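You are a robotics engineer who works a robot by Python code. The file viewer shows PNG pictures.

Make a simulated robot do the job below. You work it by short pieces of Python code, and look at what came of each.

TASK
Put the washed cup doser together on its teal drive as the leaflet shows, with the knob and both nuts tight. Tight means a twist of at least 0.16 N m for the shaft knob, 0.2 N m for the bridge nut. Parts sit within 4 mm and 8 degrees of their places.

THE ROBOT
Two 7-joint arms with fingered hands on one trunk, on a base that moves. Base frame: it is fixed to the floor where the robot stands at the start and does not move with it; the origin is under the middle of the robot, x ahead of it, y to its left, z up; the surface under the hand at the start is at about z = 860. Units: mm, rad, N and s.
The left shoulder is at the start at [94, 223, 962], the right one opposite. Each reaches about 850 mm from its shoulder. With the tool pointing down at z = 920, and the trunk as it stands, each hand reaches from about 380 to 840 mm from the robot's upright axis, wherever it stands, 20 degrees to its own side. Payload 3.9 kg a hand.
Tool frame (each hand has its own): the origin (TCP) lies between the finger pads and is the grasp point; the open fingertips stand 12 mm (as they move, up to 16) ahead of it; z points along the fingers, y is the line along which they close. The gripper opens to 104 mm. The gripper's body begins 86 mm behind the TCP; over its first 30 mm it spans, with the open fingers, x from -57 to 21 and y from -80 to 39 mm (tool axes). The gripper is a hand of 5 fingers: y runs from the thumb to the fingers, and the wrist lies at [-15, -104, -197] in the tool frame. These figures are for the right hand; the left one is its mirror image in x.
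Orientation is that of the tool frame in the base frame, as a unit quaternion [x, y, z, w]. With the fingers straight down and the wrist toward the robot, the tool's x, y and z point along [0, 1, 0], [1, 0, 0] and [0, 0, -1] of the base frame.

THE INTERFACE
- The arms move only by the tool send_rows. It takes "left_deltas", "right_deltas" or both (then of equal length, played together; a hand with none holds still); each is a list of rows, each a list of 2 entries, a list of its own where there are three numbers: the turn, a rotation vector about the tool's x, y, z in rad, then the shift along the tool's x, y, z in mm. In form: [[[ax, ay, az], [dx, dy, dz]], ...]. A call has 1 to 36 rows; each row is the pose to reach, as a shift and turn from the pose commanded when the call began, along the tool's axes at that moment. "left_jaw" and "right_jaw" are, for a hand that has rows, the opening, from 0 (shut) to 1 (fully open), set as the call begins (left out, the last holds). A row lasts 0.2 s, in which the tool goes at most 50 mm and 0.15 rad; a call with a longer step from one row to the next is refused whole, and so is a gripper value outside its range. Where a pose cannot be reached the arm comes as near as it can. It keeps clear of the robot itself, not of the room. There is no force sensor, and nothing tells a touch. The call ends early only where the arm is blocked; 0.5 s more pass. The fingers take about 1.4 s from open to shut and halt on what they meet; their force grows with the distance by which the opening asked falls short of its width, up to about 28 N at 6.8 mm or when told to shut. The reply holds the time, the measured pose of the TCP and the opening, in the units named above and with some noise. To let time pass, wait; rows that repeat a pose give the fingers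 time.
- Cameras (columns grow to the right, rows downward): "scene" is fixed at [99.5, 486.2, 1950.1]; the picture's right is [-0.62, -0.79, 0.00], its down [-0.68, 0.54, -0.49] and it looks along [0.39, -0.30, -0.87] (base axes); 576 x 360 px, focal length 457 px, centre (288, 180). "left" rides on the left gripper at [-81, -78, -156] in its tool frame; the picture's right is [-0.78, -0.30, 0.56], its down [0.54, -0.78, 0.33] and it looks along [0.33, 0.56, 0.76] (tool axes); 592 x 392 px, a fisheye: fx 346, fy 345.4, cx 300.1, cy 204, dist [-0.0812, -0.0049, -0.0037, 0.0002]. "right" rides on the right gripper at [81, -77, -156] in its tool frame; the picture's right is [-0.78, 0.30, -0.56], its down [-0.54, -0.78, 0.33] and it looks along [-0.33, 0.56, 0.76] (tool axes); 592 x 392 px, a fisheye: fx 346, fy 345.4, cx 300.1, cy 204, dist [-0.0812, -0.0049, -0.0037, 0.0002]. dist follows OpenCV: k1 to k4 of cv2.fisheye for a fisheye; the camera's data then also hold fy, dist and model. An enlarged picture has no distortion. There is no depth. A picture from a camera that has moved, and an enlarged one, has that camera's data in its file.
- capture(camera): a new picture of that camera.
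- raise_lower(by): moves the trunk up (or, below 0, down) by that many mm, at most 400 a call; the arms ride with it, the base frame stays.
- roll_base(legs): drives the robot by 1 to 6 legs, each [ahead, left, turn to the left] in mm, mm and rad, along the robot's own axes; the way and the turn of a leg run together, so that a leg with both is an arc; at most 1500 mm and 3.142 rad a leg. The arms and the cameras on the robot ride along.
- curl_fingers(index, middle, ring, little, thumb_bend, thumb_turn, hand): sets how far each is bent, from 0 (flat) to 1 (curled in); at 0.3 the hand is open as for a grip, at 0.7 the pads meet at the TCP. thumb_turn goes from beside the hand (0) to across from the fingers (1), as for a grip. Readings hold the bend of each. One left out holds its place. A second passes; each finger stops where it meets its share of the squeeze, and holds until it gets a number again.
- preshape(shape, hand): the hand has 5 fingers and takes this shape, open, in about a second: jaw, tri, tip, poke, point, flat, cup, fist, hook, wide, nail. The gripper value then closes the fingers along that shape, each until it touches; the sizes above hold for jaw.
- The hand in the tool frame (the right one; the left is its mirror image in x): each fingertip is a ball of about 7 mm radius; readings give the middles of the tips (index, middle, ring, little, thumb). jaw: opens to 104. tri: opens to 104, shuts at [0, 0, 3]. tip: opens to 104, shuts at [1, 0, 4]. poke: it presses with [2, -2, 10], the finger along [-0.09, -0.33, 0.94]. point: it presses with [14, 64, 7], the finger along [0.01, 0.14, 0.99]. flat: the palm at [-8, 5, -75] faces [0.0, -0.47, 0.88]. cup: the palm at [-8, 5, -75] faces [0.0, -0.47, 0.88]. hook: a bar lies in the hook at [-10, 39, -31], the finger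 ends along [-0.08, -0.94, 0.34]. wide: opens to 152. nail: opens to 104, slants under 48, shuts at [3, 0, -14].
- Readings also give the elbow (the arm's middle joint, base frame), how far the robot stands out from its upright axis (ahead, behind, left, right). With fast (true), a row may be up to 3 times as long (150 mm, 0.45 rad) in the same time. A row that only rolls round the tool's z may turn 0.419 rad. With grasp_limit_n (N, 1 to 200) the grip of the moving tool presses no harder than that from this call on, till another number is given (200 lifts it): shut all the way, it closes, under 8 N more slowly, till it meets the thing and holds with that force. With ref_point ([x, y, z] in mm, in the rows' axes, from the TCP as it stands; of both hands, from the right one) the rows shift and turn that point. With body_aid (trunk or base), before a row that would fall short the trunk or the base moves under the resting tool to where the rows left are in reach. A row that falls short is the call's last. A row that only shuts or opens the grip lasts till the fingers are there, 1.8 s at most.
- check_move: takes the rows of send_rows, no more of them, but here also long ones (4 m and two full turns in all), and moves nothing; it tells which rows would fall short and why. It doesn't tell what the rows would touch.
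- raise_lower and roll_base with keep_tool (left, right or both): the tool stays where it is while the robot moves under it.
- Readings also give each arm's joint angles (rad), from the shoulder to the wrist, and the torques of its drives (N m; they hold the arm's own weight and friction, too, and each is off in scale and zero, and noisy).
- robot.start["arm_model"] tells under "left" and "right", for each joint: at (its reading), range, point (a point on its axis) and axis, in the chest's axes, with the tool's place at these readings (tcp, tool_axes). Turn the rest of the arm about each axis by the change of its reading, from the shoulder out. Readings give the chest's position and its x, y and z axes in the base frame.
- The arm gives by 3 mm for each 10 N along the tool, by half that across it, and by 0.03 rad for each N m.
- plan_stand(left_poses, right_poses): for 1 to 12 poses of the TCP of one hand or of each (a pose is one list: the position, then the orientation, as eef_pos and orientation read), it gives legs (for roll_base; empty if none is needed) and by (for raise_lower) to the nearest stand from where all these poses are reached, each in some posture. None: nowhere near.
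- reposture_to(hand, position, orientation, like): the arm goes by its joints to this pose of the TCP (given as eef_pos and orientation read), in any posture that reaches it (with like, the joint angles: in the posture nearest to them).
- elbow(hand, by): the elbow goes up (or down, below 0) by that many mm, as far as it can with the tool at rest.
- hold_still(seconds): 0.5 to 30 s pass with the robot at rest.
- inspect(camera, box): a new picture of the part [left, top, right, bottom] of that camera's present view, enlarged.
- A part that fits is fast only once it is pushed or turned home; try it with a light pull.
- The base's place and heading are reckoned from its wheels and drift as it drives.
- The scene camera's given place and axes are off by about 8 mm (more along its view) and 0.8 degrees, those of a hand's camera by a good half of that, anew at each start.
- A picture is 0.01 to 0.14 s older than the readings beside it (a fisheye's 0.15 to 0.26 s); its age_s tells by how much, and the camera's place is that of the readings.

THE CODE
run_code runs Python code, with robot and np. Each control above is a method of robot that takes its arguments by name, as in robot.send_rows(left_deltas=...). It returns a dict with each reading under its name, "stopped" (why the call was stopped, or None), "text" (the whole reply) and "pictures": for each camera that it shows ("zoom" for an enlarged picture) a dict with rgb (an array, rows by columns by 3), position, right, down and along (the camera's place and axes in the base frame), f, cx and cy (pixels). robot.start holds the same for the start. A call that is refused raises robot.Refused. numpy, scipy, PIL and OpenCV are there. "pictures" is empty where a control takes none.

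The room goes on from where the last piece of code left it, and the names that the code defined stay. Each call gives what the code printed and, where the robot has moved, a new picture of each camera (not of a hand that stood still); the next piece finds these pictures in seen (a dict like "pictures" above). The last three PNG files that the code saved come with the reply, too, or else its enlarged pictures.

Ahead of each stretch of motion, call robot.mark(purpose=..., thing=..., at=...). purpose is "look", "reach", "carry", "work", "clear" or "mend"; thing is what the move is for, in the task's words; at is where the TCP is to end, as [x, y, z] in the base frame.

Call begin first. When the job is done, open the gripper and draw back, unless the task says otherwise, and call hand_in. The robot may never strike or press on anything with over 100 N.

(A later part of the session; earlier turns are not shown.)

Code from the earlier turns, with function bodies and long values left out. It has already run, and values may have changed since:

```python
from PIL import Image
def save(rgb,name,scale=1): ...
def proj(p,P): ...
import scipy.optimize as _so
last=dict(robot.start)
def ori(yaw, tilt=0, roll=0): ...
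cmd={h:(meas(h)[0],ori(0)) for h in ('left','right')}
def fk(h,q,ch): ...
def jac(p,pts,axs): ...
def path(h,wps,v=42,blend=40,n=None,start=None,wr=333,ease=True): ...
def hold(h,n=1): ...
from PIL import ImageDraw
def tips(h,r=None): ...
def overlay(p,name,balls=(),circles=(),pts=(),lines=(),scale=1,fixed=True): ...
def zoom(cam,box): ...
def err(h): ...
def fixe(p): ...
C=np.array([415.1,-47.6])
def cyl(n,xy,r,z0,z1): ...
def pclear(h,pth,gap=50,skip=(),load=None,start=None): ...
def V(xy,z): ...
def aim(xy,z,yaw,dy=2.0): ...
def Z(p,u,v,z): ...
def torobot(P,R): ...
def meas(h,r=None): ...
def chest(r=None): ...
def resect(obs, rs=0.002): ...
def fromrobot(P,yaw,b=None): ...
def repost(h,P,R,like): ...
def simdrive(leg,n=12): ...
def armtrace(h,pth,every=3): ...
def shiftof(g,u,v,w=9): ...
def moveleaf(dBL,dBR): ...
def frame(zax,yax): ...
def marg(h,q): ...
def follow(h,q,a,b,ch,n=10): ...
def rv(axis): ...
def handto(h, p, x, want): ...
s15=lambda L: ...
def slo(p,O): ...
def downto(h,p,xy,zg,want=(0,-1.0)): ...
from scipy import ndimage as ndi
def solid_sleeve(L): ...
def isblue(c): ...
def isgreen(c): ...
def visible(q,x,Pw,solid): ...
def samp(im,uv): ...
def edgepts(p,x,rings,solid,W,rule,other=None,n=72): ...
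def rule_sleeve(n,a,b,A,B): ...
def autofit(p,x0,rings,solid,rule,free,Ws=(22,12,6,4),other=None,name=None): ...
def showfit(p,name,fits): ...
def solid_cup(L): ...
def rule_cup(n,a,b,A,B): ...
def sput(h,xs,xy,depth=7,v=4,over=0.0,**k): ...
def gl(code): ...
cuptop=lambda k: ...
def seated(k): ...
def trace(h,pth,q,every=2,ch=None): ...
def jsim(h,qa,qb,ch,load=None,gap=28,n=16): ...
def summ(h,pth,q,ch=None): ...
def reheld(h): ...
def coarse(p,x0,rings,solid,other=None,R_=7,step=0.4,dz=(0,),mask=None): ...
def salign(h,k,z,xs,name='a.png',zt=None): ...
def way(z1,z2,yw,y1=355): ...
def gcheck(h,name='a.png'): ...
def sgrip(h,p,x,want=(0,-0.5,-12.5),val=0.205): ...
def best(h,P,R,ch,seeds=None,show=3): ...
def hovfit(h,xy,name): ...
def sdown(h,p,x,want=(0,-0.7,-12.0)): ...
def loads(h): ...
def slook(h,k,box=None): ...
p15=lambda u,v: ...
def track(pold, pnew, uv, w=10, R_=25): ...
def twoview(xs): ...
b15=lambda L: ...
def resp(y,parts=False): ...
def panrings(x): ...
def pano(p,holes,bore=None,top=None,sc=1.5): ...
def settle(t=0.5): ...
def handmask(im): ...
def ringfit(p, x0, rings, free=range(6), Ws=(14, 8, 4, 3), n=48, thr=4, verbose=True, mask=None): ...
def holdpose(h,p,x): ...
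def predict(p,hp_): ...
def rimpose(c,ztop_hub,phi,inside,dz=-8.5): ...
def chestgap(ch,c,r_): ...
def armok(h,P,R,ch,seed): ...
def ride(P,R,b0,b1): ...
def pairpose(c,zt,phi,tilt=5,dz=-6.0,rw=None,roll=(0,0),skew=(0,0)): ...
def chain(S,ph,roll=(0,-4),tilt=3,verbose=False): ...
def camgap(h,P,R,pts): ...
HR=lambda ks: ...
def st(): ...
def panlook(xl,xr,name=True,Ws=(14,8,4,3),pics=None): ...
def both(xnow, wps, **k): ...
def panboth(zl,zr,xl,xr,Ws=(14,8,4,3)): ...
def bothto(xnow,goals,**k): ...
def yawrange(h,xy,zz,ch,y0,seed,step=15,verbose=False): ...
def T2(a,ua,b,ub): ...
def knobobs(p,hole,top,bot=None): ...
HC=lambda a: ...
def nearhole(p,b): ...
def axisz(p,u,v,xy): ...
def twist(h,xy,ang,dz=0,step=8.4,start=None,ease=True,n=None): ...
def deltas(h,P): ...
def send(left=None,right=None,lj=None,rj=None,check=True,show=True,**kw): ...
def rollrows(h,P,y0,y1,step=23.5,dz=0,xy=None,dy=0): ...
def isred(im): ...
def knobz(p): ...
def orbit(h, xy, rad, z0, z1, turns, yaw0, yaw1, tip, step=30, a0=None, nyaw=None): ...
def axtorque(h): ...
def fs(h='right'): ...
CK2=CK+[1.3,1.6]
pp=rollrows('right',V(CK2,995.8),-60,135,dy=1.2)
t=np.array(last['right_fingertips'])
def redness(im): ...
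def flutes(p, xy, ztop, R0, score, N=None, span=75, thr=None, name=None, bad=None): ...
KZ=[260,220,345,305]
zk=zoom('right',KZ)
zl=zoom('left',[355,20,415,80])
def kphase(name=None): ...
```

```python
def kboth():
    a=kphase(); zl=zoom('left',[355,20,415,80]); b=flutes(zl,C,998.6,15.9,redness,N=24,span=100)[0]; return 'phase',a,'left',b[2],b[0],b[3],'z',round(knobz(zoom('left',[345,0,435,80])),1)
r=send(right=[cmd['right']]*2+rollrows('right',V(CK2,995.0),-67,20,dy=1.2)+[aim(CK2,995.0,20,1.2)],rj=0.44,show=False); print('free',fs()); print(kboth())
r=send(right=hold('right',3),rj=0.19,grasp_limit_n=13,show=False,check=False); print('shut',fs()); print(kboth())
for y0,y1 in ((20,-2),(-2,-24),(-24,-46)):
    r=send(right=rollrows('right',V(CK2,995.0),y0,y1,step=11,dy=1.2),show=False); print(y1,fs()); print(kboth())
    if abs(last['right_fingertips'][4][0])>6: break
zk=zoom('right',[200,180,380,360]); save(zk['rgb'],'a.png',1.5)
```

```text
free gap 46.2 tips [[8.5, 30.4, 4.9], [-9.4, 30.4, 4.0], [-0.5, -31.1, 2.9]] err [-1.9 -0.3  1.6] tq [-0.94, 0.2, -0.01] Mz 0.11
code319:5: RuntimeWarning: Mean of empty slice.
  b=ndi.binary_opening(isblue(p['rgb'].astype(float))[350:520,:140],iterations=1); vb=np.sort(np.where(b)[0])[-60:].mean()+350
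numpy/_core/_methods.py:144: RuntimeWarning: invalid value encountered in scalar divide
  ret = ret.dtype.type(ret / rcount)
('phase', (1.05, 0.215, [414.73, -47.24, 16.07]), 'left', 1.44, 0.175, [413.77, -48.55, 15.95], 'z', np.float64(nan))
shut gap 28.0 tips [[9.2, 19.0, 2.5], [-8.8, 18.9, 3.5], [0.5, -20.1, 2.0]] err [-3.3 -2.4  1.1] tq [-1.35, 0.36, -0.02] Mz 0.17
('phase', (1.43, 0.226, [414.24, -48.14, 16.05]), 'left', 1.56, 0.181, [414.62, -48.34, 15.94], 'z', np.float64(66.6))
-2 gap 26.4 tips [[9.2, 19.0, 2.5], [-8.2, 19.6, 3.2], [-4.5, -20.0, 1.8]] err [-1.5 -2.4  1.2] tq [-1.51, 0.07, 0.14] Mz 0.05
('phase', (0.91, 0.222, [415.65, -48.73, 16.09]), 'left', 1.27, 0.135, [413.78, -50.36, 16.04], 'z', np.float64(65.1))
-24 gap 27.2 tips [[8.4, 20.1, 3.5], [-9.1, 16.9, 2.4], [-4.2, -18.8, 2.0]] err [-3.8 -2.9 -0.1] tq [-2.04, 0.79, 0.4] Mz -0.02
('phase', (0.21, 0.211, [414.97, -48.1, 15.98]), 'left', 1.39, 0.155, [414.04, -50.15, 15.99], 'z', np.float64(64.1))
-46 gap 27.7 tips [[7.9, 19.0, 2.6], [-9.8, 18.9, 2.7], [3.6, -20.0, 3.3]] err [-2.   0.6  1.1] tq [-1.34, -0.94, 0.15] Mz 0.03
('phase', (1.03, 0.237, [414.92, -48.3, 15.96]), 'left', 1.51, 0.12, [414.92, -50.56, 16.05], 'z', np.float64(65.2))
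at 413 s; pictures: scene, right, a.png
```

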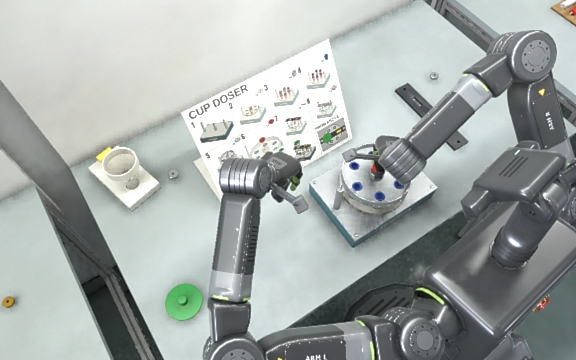

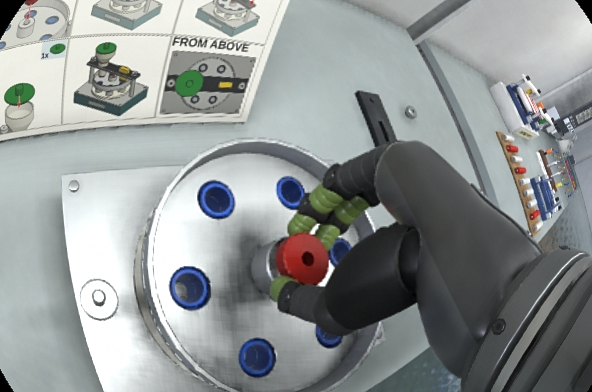

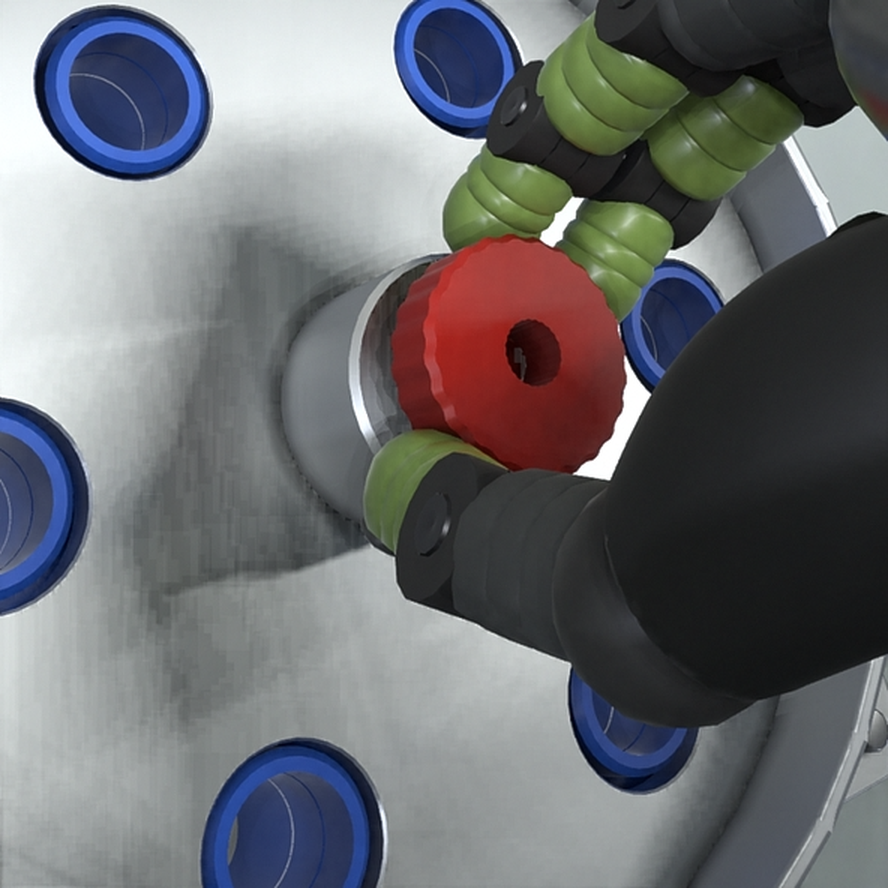

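```python
CK3=CK2+[0.6,0.3]
r=send(right=[cmd['right']]*2+rollrows('right',V(CK3,995.0),-46,30,dy=1.2),rj=0.42,show=False); print('free',fs())
r=send(right=hold('right',2)+rollrows('right',V(CK3,995.0),30,10,step=8,dy=1.2),rj=0.0,grasp_limit_n=26,show=False,check=False); print('shut',fs()); print(kboth())
zk=zoom('right',[200,180,380,360]); save(zk['rgb'],'a.png',1.5)
if abs(last['right_fingertips'][4][0])<9:
    r=send(right=rollrows('right',V(CK3,995.0),10,-15,step=10,dy=1.2),show=False); print(fs()); print(kboth())
    zk=zoom('right',[200,180,380,360]); save(zk['rgb'],'b.png',1.5)
```

```text
free gap 44.1 tips [[7.5, 28.6, 4.0], [-9.3, 29.4, 3.9], [1.0, -29.4, 2.7]] err [-0.9 -1.6  0.7] tq [-0.92, 0.38, -0.06] Mz 0.16
shut gap 16.7 tips [[8.6, 13.0, 3.4], [-9.4, 12.2, 3.0], [-7.2, -16.7, 2.6]] err [-2.3 -2.5  2.9] tq [-1.11, 0.28, 0.06] Mz 0.09
('phase', (1.4, 0.225, [415.02, -48.65, 15.62]), 'left', 14.93, 0.057, [414.9, -51.06, 15.3], 'z', np.float64(65.6))
gap 14.8 tips [[7.7, 13.6, 2.8], [-10.4, 4.9, -0.8], [-6.2, -12.1, 0.0]] err [-2.6 -9.4  1.2] tq [-2.35, 2.28, 0.56] Mz 0.02
('phase', (13.31, 0.172, [415.14, -48.38, 15.97]), 'left', 0.46, 0.049, [415.86, -50.72, 15.16], 'z', np.float64(60.0))
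at 420 s; pictures: scene, right, left, a.png, b.png
```

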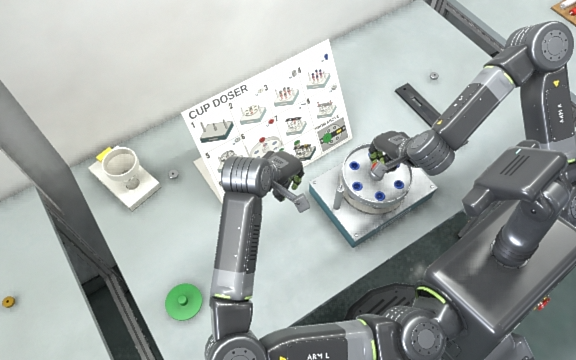

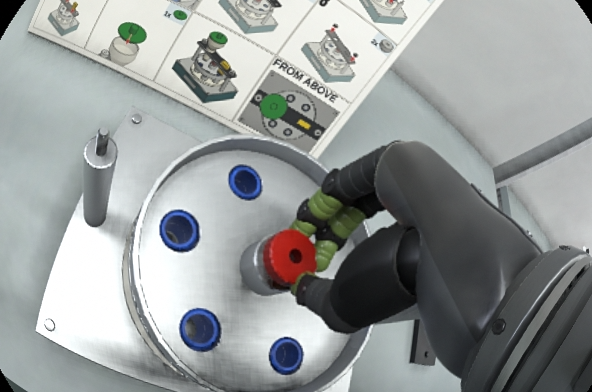

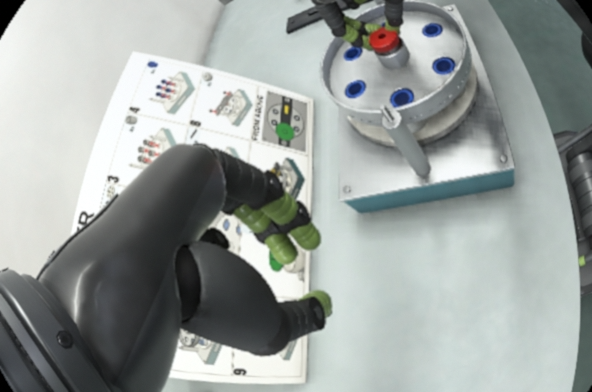

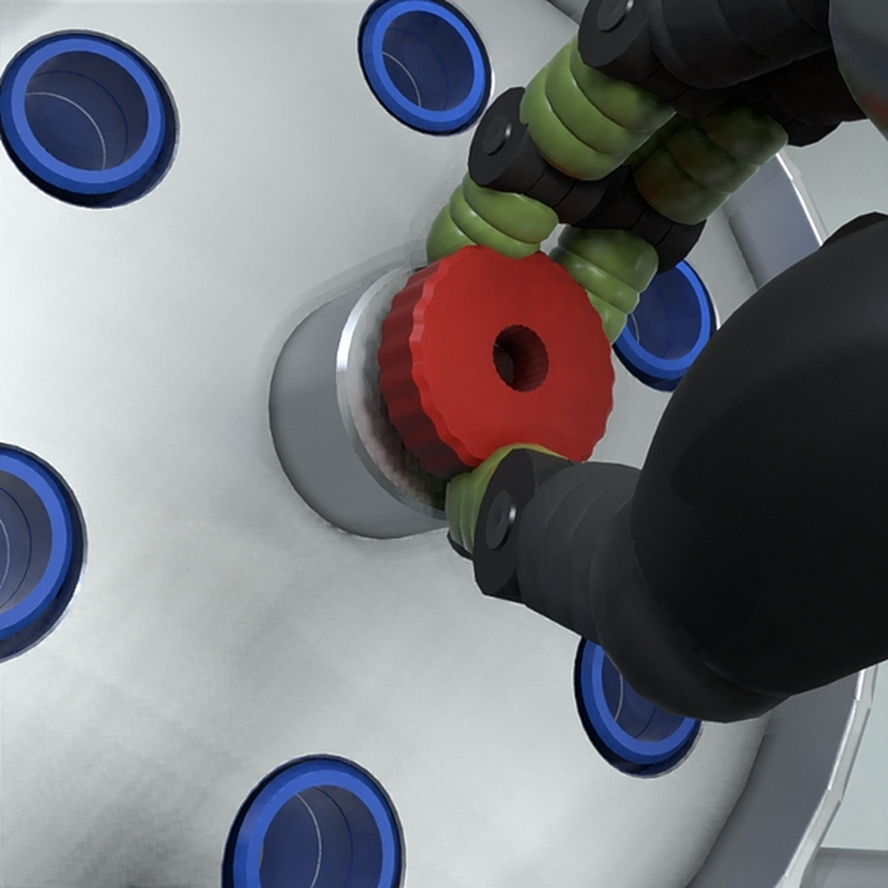

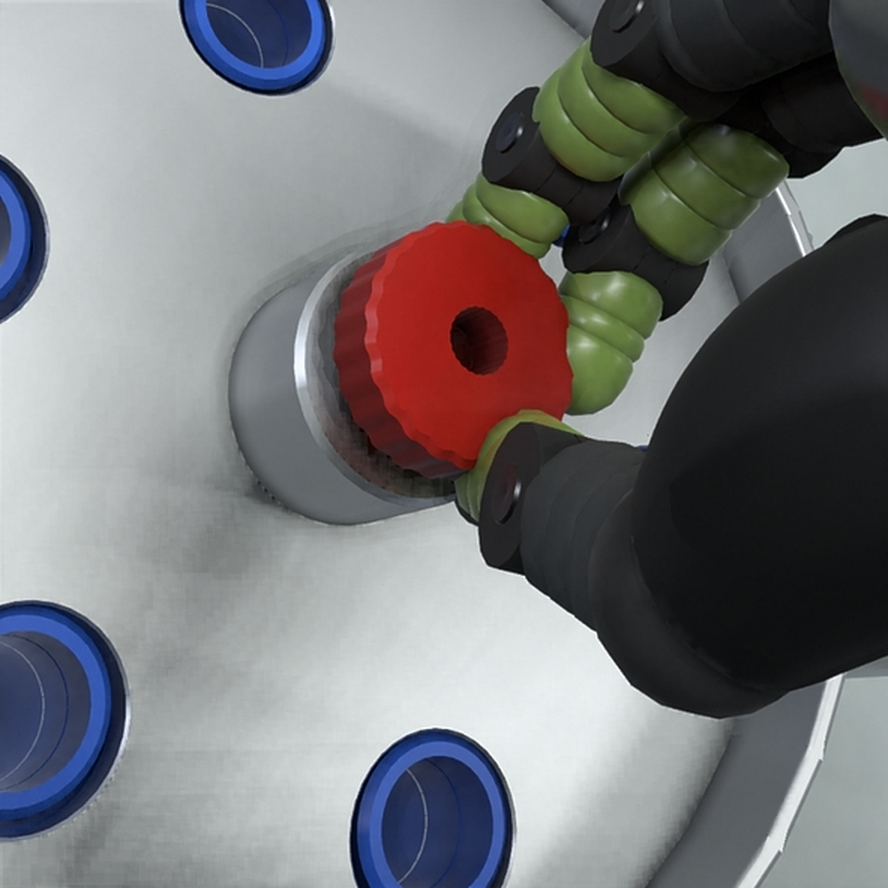

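```python
r=send(right=hold('right',4),rj=0.46,check=False,show=False); print(fs()); print(kboth()); print(kboth())
zk=zoom('right',[200,180,380,360]); save(zk['rgb'],'a.png',1.5)
zl=zoom('left',[355,20,415,80]); save(zl['rgb'],'b.png',1.5)
```

```text
gap 48.7 tips [[8.6, 31.6, 4.3], [-9.4, 31.4, 4.4], [0.2, -30.9, 3.6]] err [-0.3 -3.4  0.7] tq [-0.84, -0.15, -0.07] Mz 0.19
('phase', (1.39, 0.221, [415.01, -48.65, 16.01]), 'left', 1.66, 0.167, [414.84, -49.19, 15.96], 'z', np.float64(62.2))
('phase', (1.4, 0.221, [415.01, -48.65, 16.02]), 'left', 1.63, 0.168, [414.84, -49.18, 15.96], 'z', np.float64(62.2))
at 422 s; pictures: scene, right, a.png, b.png
```

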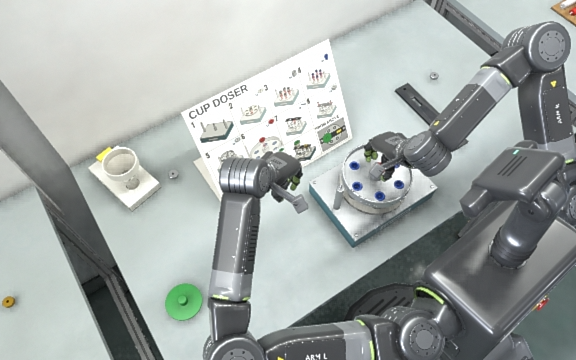

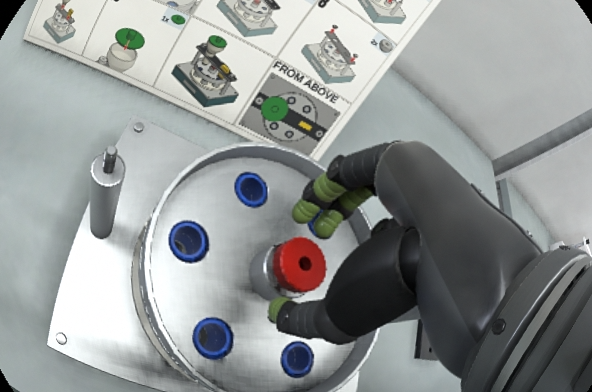

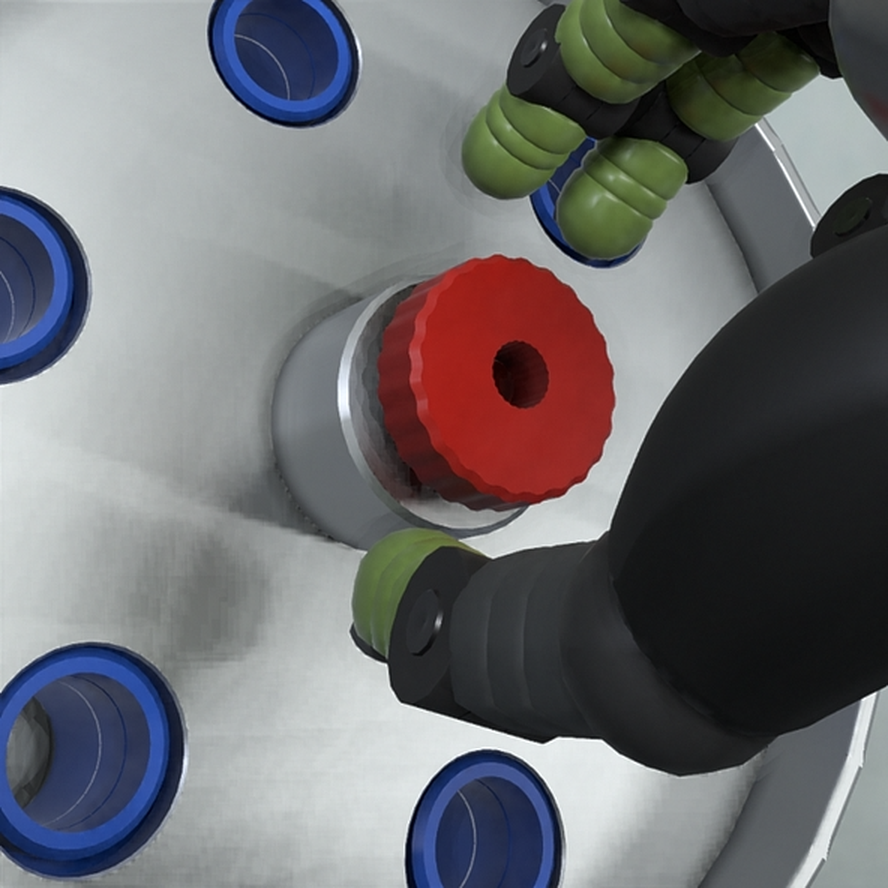

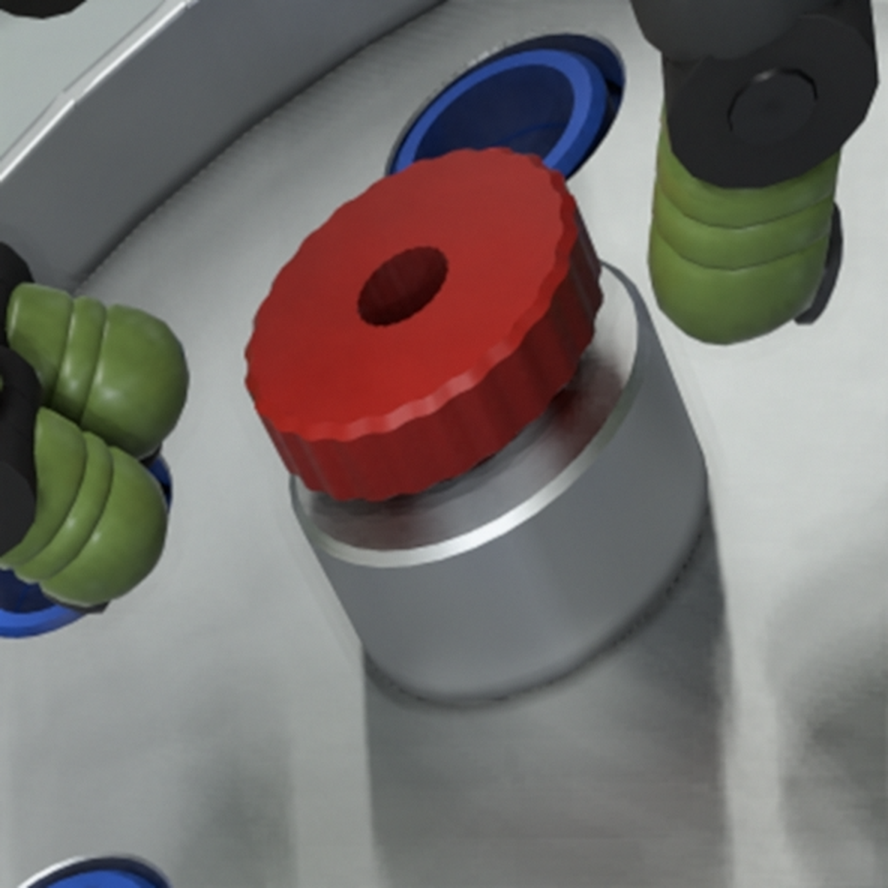

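```python
w=aim(CK3+[-0.6,0.6],994.6,-15,1.2)
r=send(right=[w]*3,rj=0.17,grasp_limit_n=16,show=False,check=False); print(last['clock'],'shut',fs())
pp=[aim(CK3+[-0.6,0.3],994.6,y,1.2) for y in (-38,-61)]
r=send(right=pp,show=False); print(last['clock'],fs())
for k in range(2): settle(0.6); print(last['clock'],fs())
r=send(right=hold('right',3),rj=0.46,check=False,show=False); print(last['clock'],'open',fs()); print(kboth())
```

```text
424.1 shut gap 21.7 tips [[8.5, 14.3, 2.5], [-9.1, 17.2, 4.1], [0.2, -19.4, 2.5]] err [-0.3 -1.4  1.3] tq [-1.05, -0.21, -0.08] Mz 0.23
425.0 gap 20.3 tips [[8.9, 14.2, 4.3], [-9.1, 17.2, 4.1], [-5.6, -17.4, 2.2]] err [-2.1 -1.9  0.4] tq [-1.17, -0.38, 0.07] Mz 0.14
425.6 gap 18.8 tips [[8.9, 14.2, 4.3], [-9.1, 17.2, 4.1], [-5.5, -17.9, 2.2]] err [-2.2 -1.9  0.7] tq [-1.09, -0.16, 0.04] Mz 0.16
426.2 gap 19.9 tips [[9.6, 16.0, 3.5], [-9.1, 17.2, 4.1], [-6.9, -17.8, 1.9]] err [-1.7 -1.7  0.8] tq [-0.98, 0.0, 0.0] Mz 0.19
428.1 open gap 47.7 tips [[8.5, 31.4, 3.8], [-9.7, 31.1, 3.2], [0.0, -32.1, 3.0]] err [-1.7 -0.4 -0.1] tq [-0.55, -0.4, -0.07] Mz 0.18
('phase', (1.33, 0.22, [413.97, -48.9, 15.94]), 'left', 2.62, 0.2, [414.49, -48.8, 16.41], 'z', np.float64(63.9))
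at 428 s; pictures: scene, right, 964_zoom.png, 965_zoom.png, 966_zoom.png
```

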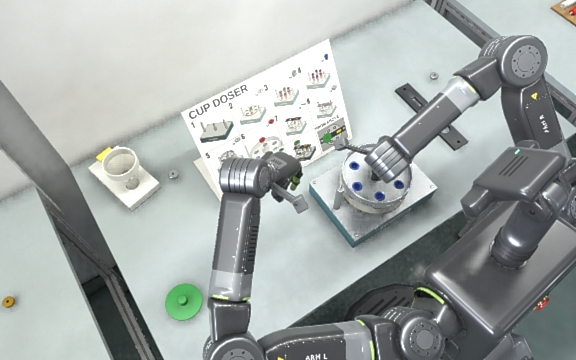

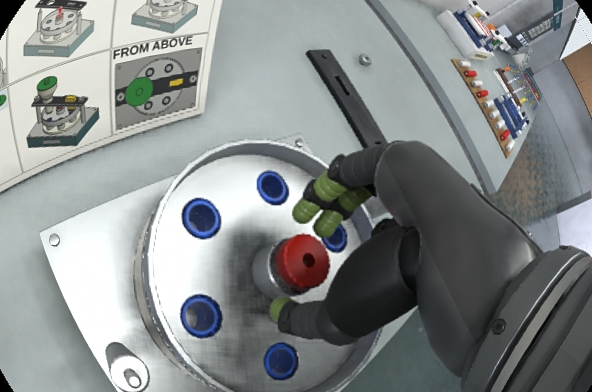

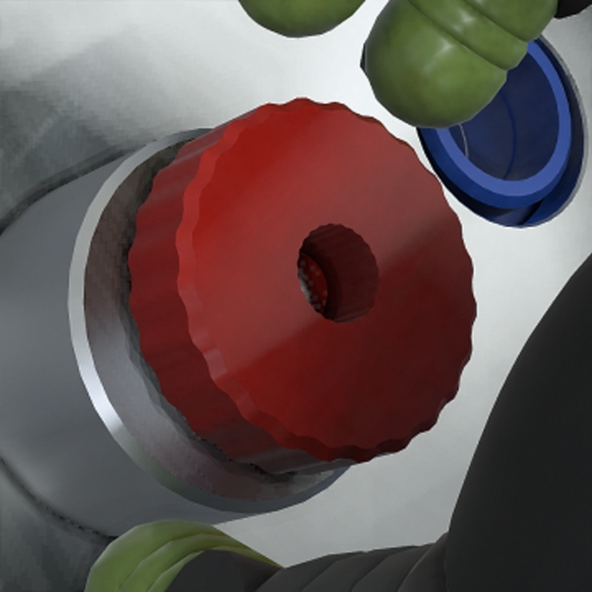

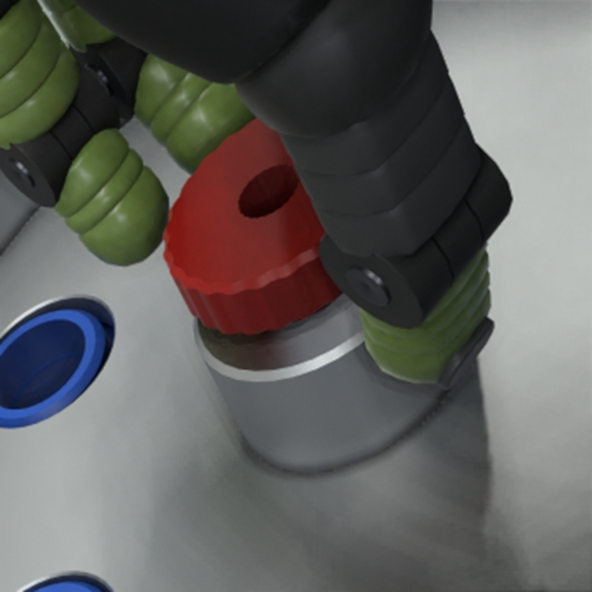

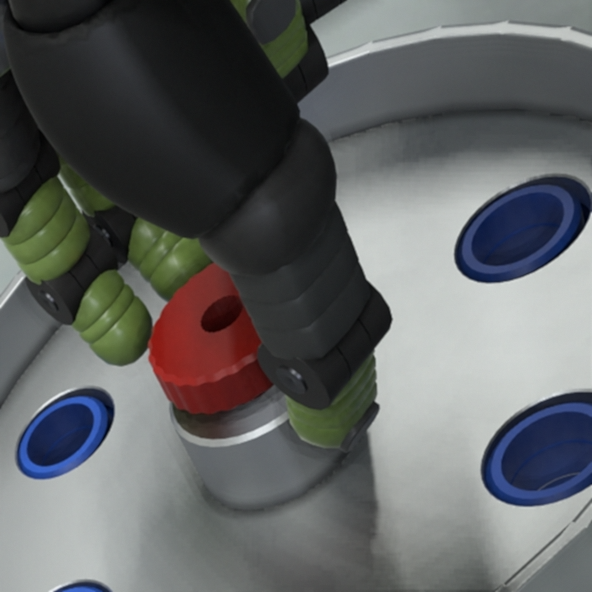

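```python
def wrench(h,tq0):
    q=np.array(last[h+'_joint angles']); p,T_,pts,axs=fk(h,q,chest()); J=jac(p,pts,axs); d=np.array(last[h+'_joint torques'])-tq0
    W=np.array([.5,.5,.7,1,2,2,4]); return np.linalg.lstsq((J[:3].T/1000)*W[:,None],d*W,rcond=None)[0].round(1)
r=send(right=hold('right',3),rj=0.19,grasp_limit_n=13,show=False,check=False); print(last['clock'],meas('right')[0],fs()); tq0=np.array(last['right_joint torques']); print(tq0)
w=(cmd['right'][0]+[0,0,5],cmd['right'][1])
r=send(right=[w],show=False); print(last['clock'],meas('right')[0],fs(),wrench('right',tq0),last['right_joint torques'])
for k in range(2): settle(0.5); print(last['clock'],meas('right')[0],fs(),wrench('right',tq0),last['right_joint torques'])
zk=zoom('right',[200,180,380,360]); save(zk['rgb'],'a.png',1.5)
```

```text
429.8 [414.49 -47.58 994.1 ] gap 25.5 tips [[8.8, 16.8, 4.3], [-9.4, 17.9, 3.8], [1.8, -22.1, 3.2]] err [-1.6 -0.6 -0.5] tq [-0.81, -0.9, -0.05] Mz 0.2
[12.63  3.91  4.56 -4.32 -0.81 -0.9  -0.05]
430.4 [415.29 -47.69 996.8 ] gap 24.4 tips [[9.4, 17.8, 3.9], [-9.4, 17.9, 3.8], [1.8, -22.1, 3.2]] err [-0.8 -0.7 -2.8] tq [-1.45, -1.29, 0.05] Mz 0.2 [0.6 0.9 7. ] [15.24, 4.71, 5.96, -5.41, -1.45, -1.29, 0.05]
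430.9 [415.39 -47.69 997.  ] gap 24.4 tips [[8.2, 18.1, 4.5], [-9.4, 17.9, 3.8], [0.2, -21.9, 2.8]] err [-0.7 -0.7 -2.6] tq [-1.36, -1.31, 0.03] Mz 0.21 [0.2 0.8 7.1] [15.22, 4.79, 6.0, -5.35, -1.36, -1.31, 0.03]
431.4 [415.39 -47.59 997.  ] gap 24.4 tips [[8.2, 18.1, 4.5], [-9.4, 17.9, 3.8], [0.2, -21.9, 2.8]] err [-0.7 -0.6 -2.6] tq [-1.4, -1.26, 0.02] Mz 0.23 [0.5 1.3 7.2] [14.78, 4.85, 6.08, -5.83, -1.4, -1.26, 0.02]
at 431 s; pictures: scene, right, a.png
```

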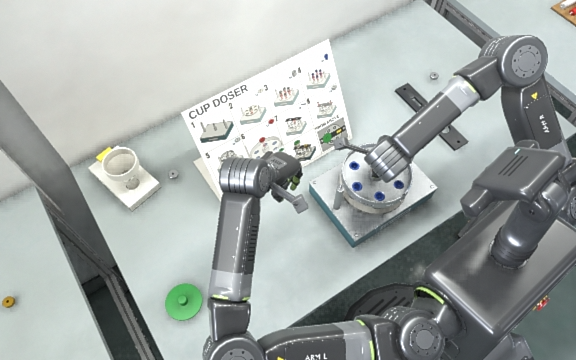

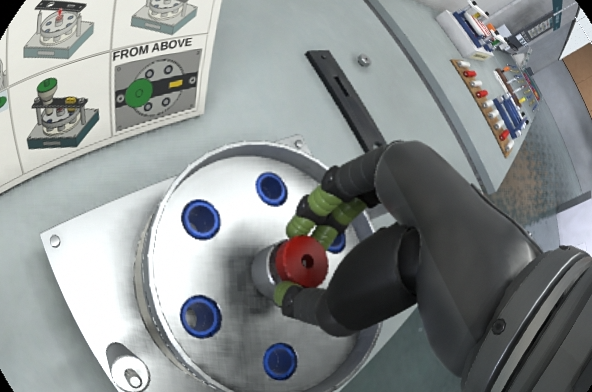

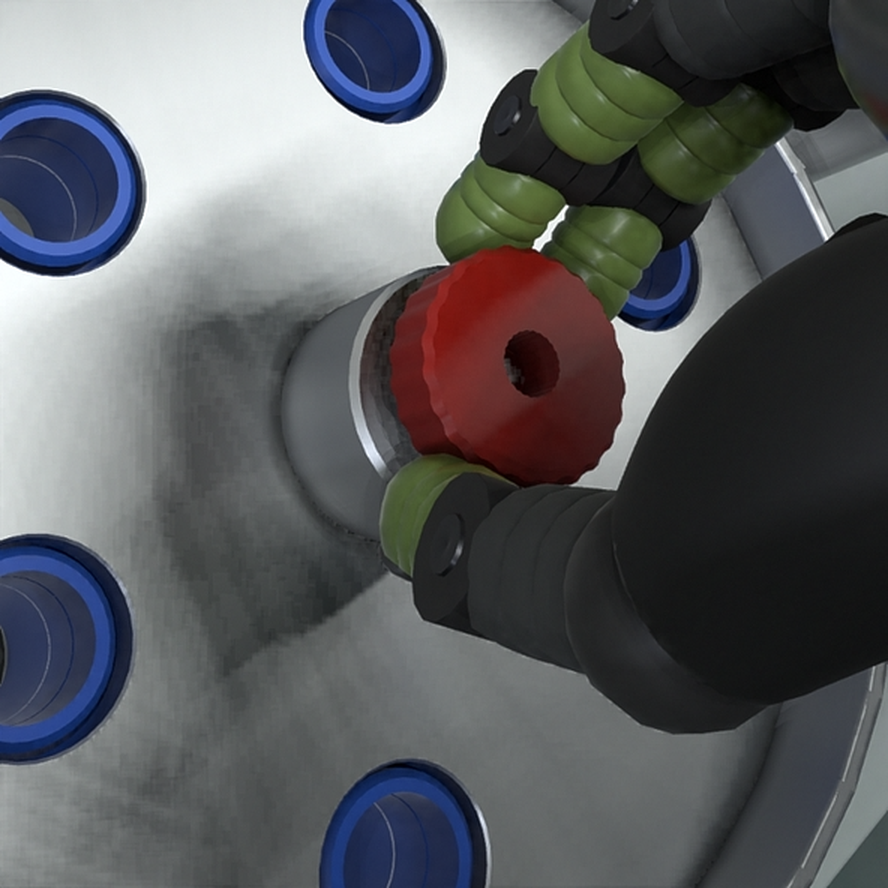

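```python
z_a=zoom('right',KZ)
w=(cmd['right'][0]+[0,0,4],cmd['right'][1])
r=send(right=[w],show=False); print(last['clock'],meas('right')[0],fs(),wrench('right',tq0),last['right_joint torques'])
settle(0.5); print(last['clock'],meas('right')[0],fs(),wrench('right',tq0),last['right_joint torques'])
z_b=zoom('right',KZ)
r=send(right=hold('right',3),rj=0.46,check=False,show=False); print(last['clock'],'open',meas('right')[0],fs(),wrench('right',tq0),last['right_joint torques']); print(kboth())
z_c=zoom('right',KZ)
save(np.hstack([z_a['rgb'],z_b['rgb'],z_c['rgb']]),'a.png')
```

```text
432.0 [ 415.89  -47.79 1000.3 ] gap 24.2 tips [[7.6, 16.2, 4.1], [-9.4, 17.9, 3.8], [0.4, -22.1, 3.3]] err [-0.2 -0.8 -3.3] tq [-1.0, -1.63, -0.03] Mz 0.2 [-1.6  0.1  9.6] [15.74, 6.07, 6.24, -5.51, -1.0, -1.63, -0.03]
432.5 [ 415.79  -47.79 1000.6 ] gap 24.2 tips [[7.6, 16.2, 4.1], [-9.4, 17.9, 3.8], [0.4, -22.1, 3.3]] err [-0.3 -0.8 -3. ] tq [-0.95, -1.57, -0.06] Mz 0.23 [-1.4 -0.5  7.2] [14.91, 5.63, 5.76, -5.02, -0.95, -1.57, -0.06]
434.6 open [ 415.59  -48.19 1003.8 ] gap 46.9 tips [[9.2, 31.5, 4.0], [-8.3, 31.6, 4.1], [0.1, -32.9, 2.7]] err [-0.5 -1.2  0.2] tq [-0.53, -0.46, -0.09] Mz 0.2 [-1.2  1.7 -1.6] [11.67, 3.15, 5.18, -3.94, -0.53, -0.46, -0.09]
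('phase', (1.3, 0.218, [414.95, -48.51, 15.95]), 'left', 1.81, 0.195, [414.61, -48.69, 16.28], 'z', np.float64(64.3))
at 435 s; pictures: scene, right, a.png
```

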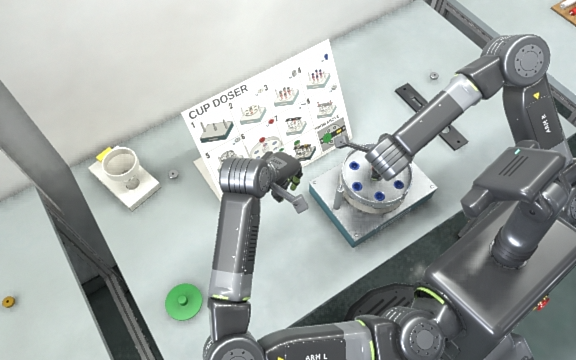

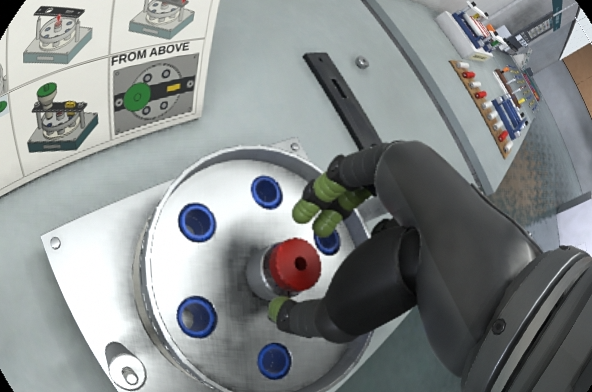

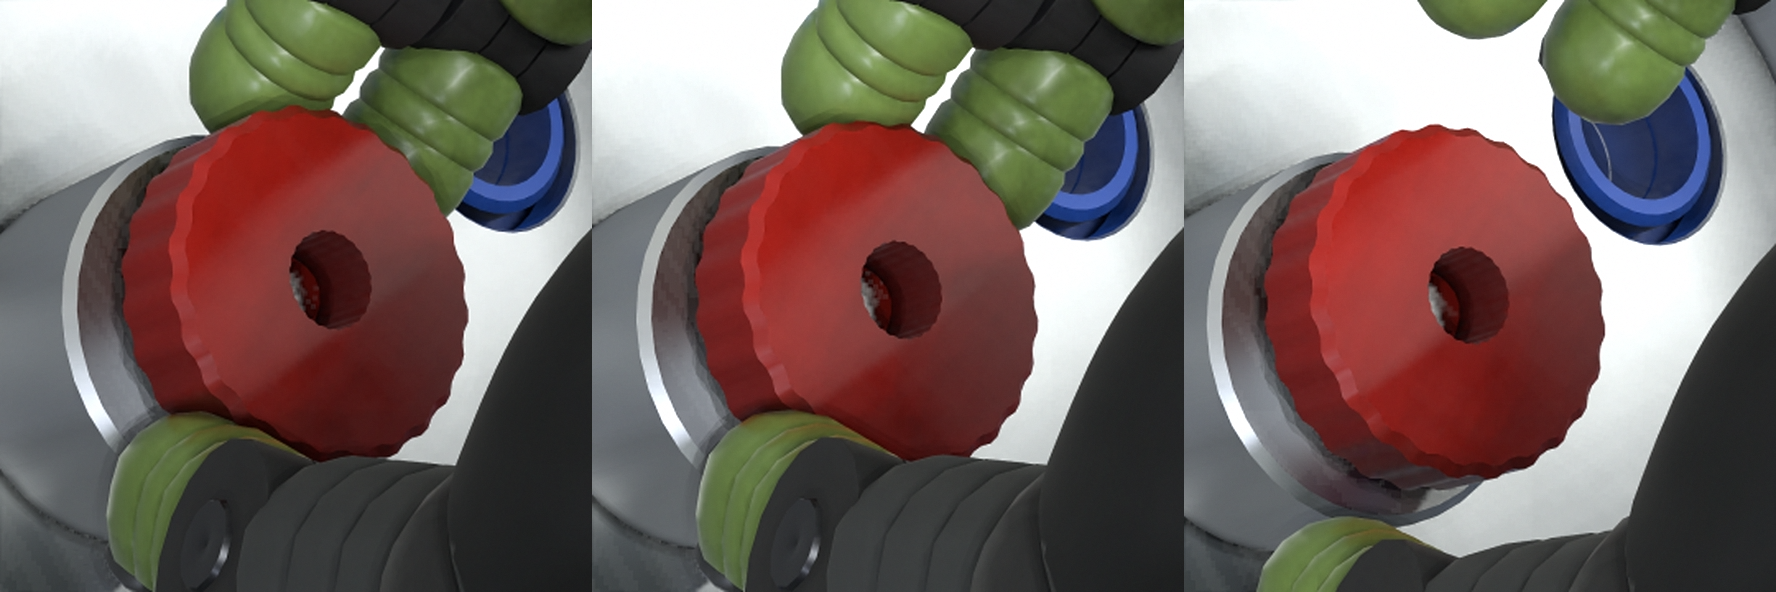

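```python
def offpose(xy,z,yaw,dx,dy): R=ori(yaw); return V(xy,z)+R.apply([dx,dy,0]),R
KC=np.array([414.95,-48.5])+[0.9,1.0]
n=5; pp=[offpose(KC,1003.6+(994.4-1003.6)*min(1,(i+1)/3),-61+81*s,3.5*s,0.8) for i,s in enumerate([0.14,0.42,0.7,0.9,1.0])]
r=send(right=pp+pp[-1:],show=False); print('free',fs()); kb=kphase(); print(kb,'knob in tool',meas('right')[1].inv().apply(V(kb[2][:2],0)-V(meas('right')[0],0)).round(1))
```

```text
Traceback (most recent call last):
  File "code335", line 4, in <module>
    r=send(right=pp+pp[-1:],show=False); print('free',fs()); kb=kphase(); print(kb,'knob in tool',meas('right')[1].inv().apply(V(kb[2][:2],0)-V(meas('right')[0],0)).round(1))
  File "code316", line 22, in send
    r=robot.send_rows(**a,**kw)
Refused: row 1 steps farther than a row can; nothing moved
at 435 s; pictures: scene
```

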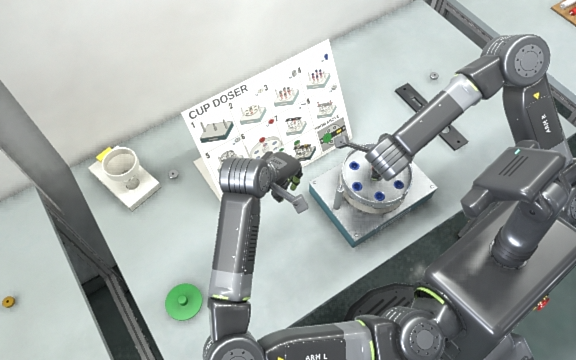

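```python
w=offpose(KC,994.4,-10,3.5,0.8); pp=path('right',[w],v=48)
r=send(right=pp+pp[-1:],show=False); print('free',fs()); kb=kphase(); print(kb,'knob in tool',meas('right')[1].inv().apply(V(kb[2][:2],0)-V(meas('right')[0],0)).round(1))
```

```text
free gap 46.9 tips [[9.2, 31.5, 4.0], [-8.3, 31.6, 4.1], [0.1, -32.9, 2.7]] err [-0.3 -2.3  1.3] tq [-0.8, -0.06, -0.1] Mz 0.22
(2.58, 0.214, [415.32, -50.96, 16.12]) knob in tool [-4.7 -0.9  0. ]
at 437 s; pictures: scene, right, 991_zoom.png
```

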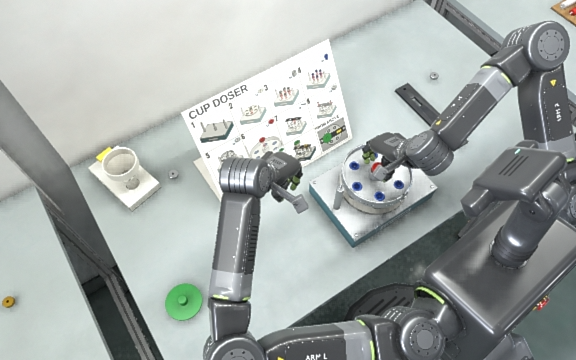

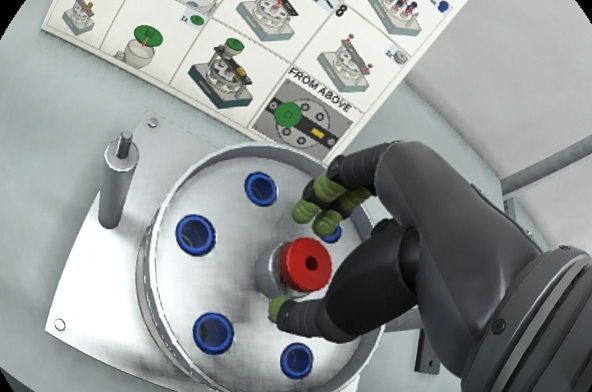

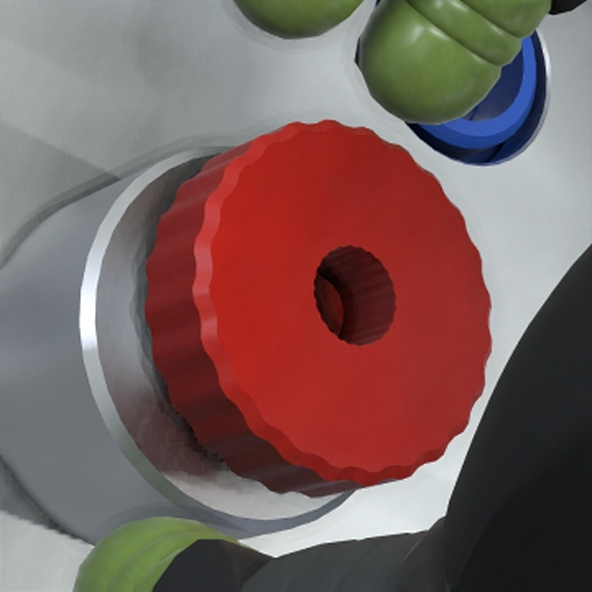

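```python
pp=hold('right',4)+twist('right',KC,-16,n=2,ease=False)
r=send(right=pp,rj=0.0,grasp_limit_n=24,show=False,check=False); print(last['clock'],fs()); za=zoom('right',[230,190,370,330])
if np.linalg.norm(err('right')[:2])<7:
    r=send(right=twist('right',KC,-16,n=2,ease=False),show=False); print(last['clock'],fs())
zb=zoom('right',[230,190,370,330])
r=send(right=hold('right',4),rj=0.46,check=False,show=False); print(last['clock'],'open',fs()); print(kboth())
save(np.hstack([za['rgb'],zb['rgb']]),'a.png')
```

```text
439.3 gap 16.2 tips [[9.0, 11.0, 4.0], [-10.0, 17.5, 5.2], [-4.5, -19.0, 1.9]] err [0.  0.8 1.3] tq [-0.51, -1.32, -0.12] Mz 0.1
440.2 gap 14.0 tips [[7.9, 8.2, 3.1], [-6.9, 13.9, 4.7], [-4.2, -19.9, 1.6]] err [-0.1 -0.3  3. ] tq [0.3, -1.35, -0.24] Mz 0.13
442.2 open gap 48.3 tips [[8.8, 31.1, 3.9], [-9.5, 30.8, 4.5], [0.0, -32.1, 2.8]] err [-1.  -2.   1.4] tq [-0.66, -0.35, -0.08] Mz 0.19
('phase', (1.28, 0.225, [414.3, -49.34, 16.01]), 'left', 1.71, 0.159, [415.08, -49.24, 15.78], 'z', np.float64(61.1))
at 442 s; pictures: scene, right, a.png
```

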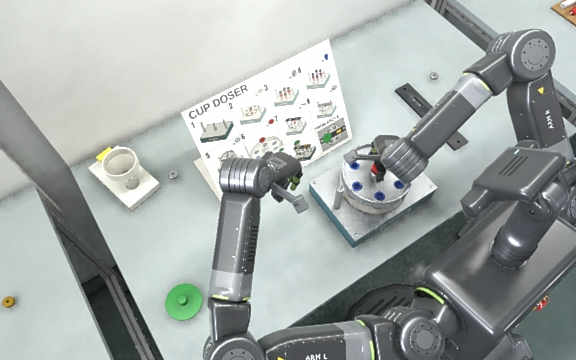

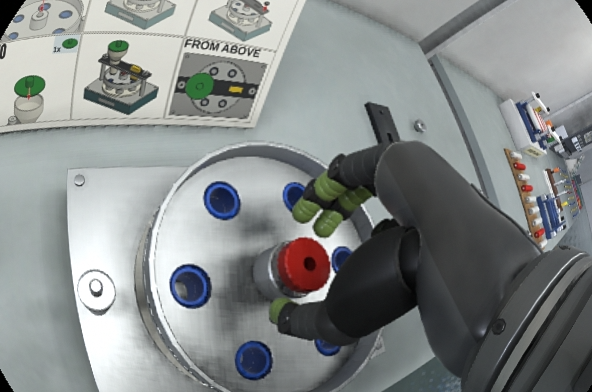

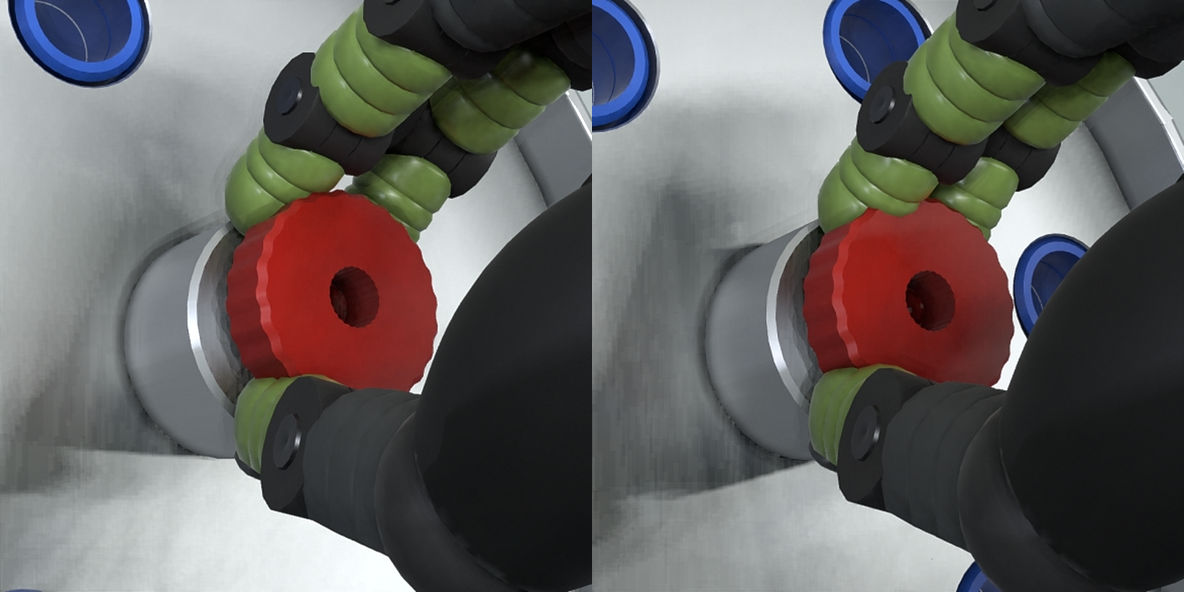

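```python
r=send(right=hold('right',4),rj=0.15,grasp_limit_n=17,show=False,check=False); print(last['clock'],'shut',fs())
for k in range(3):
    r=send(right=twist('right',KC,-11,n=4,ease=True),show=False); print(last['clock'],fs())
    if np.linalg.norm(err('right')[:2])>7: break
r=send(right=hold('right',4),rj=0.46,check=False,show=False); print(last['clock'],'open',fs()); print(kphase())
```

```text
444.4 shut gap 20.3 tips [[7.9, 12.6, 3.5], [-8.0, 15.6, 3.9], [0.5, -18.6, 1.7]] err [-1.4 -2.   1.7] tq [-0.78, -0.45, -0.04] Mz 0.16
445.7 gap 18.5 tips [[8.1, 12.7, 3.0], [-7.7, 17.2, 4.0], [-2.9, -18.3, 2.0]] err [-2.1  0.   0.7] tq [-0.57, -0.64, 0.03] Mz 0.05
447.0 gap 19.3 tips [[8.1, 12.7, 3.0], [-9.9, 16.9, 4.1], [-3.6, -19.7, 2.1]] err [-3.7 -1.7  1.3] tq [-0.99, -0.41, 0.28] Mz -0.13
448.3 gap 13.4 tips [[8.7, 10.0, 2.9], [-9.7, 12.5, 2.6], [8.8, -10.1, 0.7]] err [ 4.  -2.3  1.7] tq [1.76, -0.18, -0.42] Mz 0.14
450.7 open gap 48.8 tips [[8.8, 30.6, 3.8], [-8.1, 31.3, 3.9], [0.2, -32.0, 3.1]] err [-0.6 -1.2  1.9] tq [-0.46, -0.47, -0.07] Mz 0.17
(1.47, 0.212, [414.48, -49.21, 15.97])
at 451 s; pictures: scene, right, 1011_zoom.png
```

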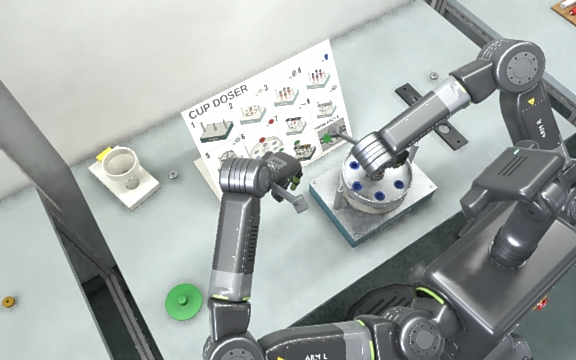

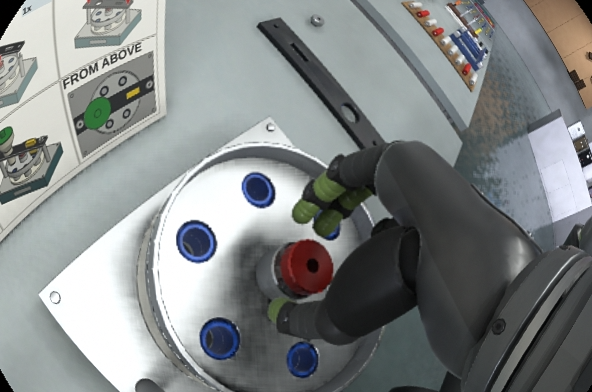

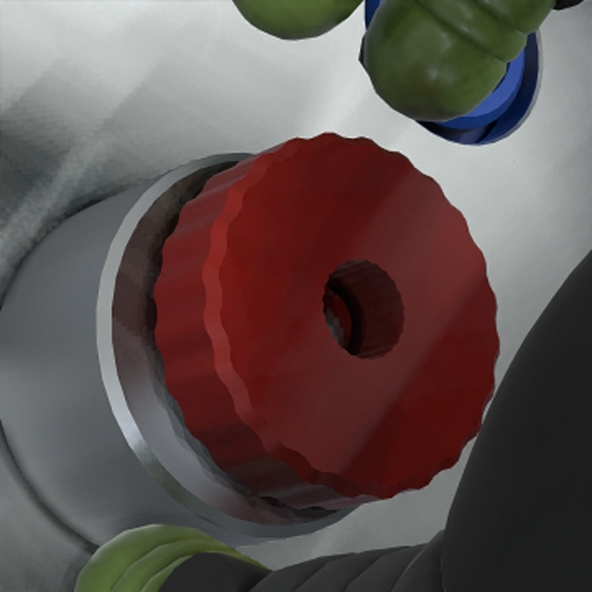

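```python
cyl('knob',C,16.5,984,999); cyl('pan',C,88,954,982)
BA=-4.95; ub=np.array([np.cos(np.radians(BA)),np.sin(np.radians(BA))]); BC=np.array([497.7,-370.8])
gb=(V(BC+2.5*ub,869.5),ori(BA+90,1.2)); pre=(gb[0]+[0,0,32],gb[1]); p0,R0=cmd['right']
pp=path('right',[(p0+[0,0,40],ori(-68)),(V((490,-150),1058),ori(0)),(V((505,-320),975),ori(62)),(pre[0]+[0,0,20],gb[1]),pre],v=48,blend=[20,60,50,15])
pclear('right',pp,62,skip=('shaft','panhub')); print(summ('right',pp+[gb],last['right_joint angles']))
robot.mark(purpose='reach',thing='black bridge',at=torobot(*gb)[0].tolist())
r=send(right=pp+pp[-1:],rj=0.61); print(r['right_fingertips'])
zb=zoom('right',[130,40,480,390])
BR=lambda c,a,z=869.5:[[V(c+s*132.5*np.array([np.cos(np.radians(a)),np.sin(np.radians(a))])+t*25.75*np.array([-np.sin(np.radians(a)),np.cos(np.radians(a))]),z) for s,t in ((1,1),(1,-1),(-1,-1),(-1,1),(1,1))]]
overlay(zb,'a.png',lines=BR(BC,BA),circles=[(V(BC-60*ub,869.5),18),(V(BC+117.5*ub,869.5),4.5),(V(BC-117.5*ub,869.5),4.5)],pts=tips('right')[[0,1,4]],scale=1.5)
```

```text
right 23 rows, clear [(6.6, 'pan', 0), (13.8, 'knob', 0), (23.9, 'bridge', 22), (28.0, 's4', 0)]
(array([ 1.91,  1.24, -1.88,  1.54,  2.29, -1.25, -1.34]), array([ 212., -546., 1097.]), 0, (135, 'studL', 0), np.float64(1.77))
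clock 456.5 stopped None base [53.8, -26.4, 0.009] chest [58.3, -23.2, 1083.4]
left [ 470.69  195.62 1076.5 ] err [-0.41 -1.1  -0.7 ] [ 0.   -0.   -0.11] gap 22.1 q [ 2.11  1.08 -1.46  1.8   2.15 -1.38 -0.4 ]
right [ 498.76 -371.94  901.6 ] err [-1.43 -0.92  0.1 ] [ 0.18  0.16 -0.17] gap 62.1 q [ 1.95  1.25 -1.84  1.54  2.29 -1.32 -1.29]
[[9.2, 37.6, 4.2], [-7.4, 37.8, 3.5], [-24.3, -7.2, -55.1], [-36.6, -8.3, -61.4], [-0.7, -40.1, 3.2]]
at 456 s; pictures: scene, right, a.png
```

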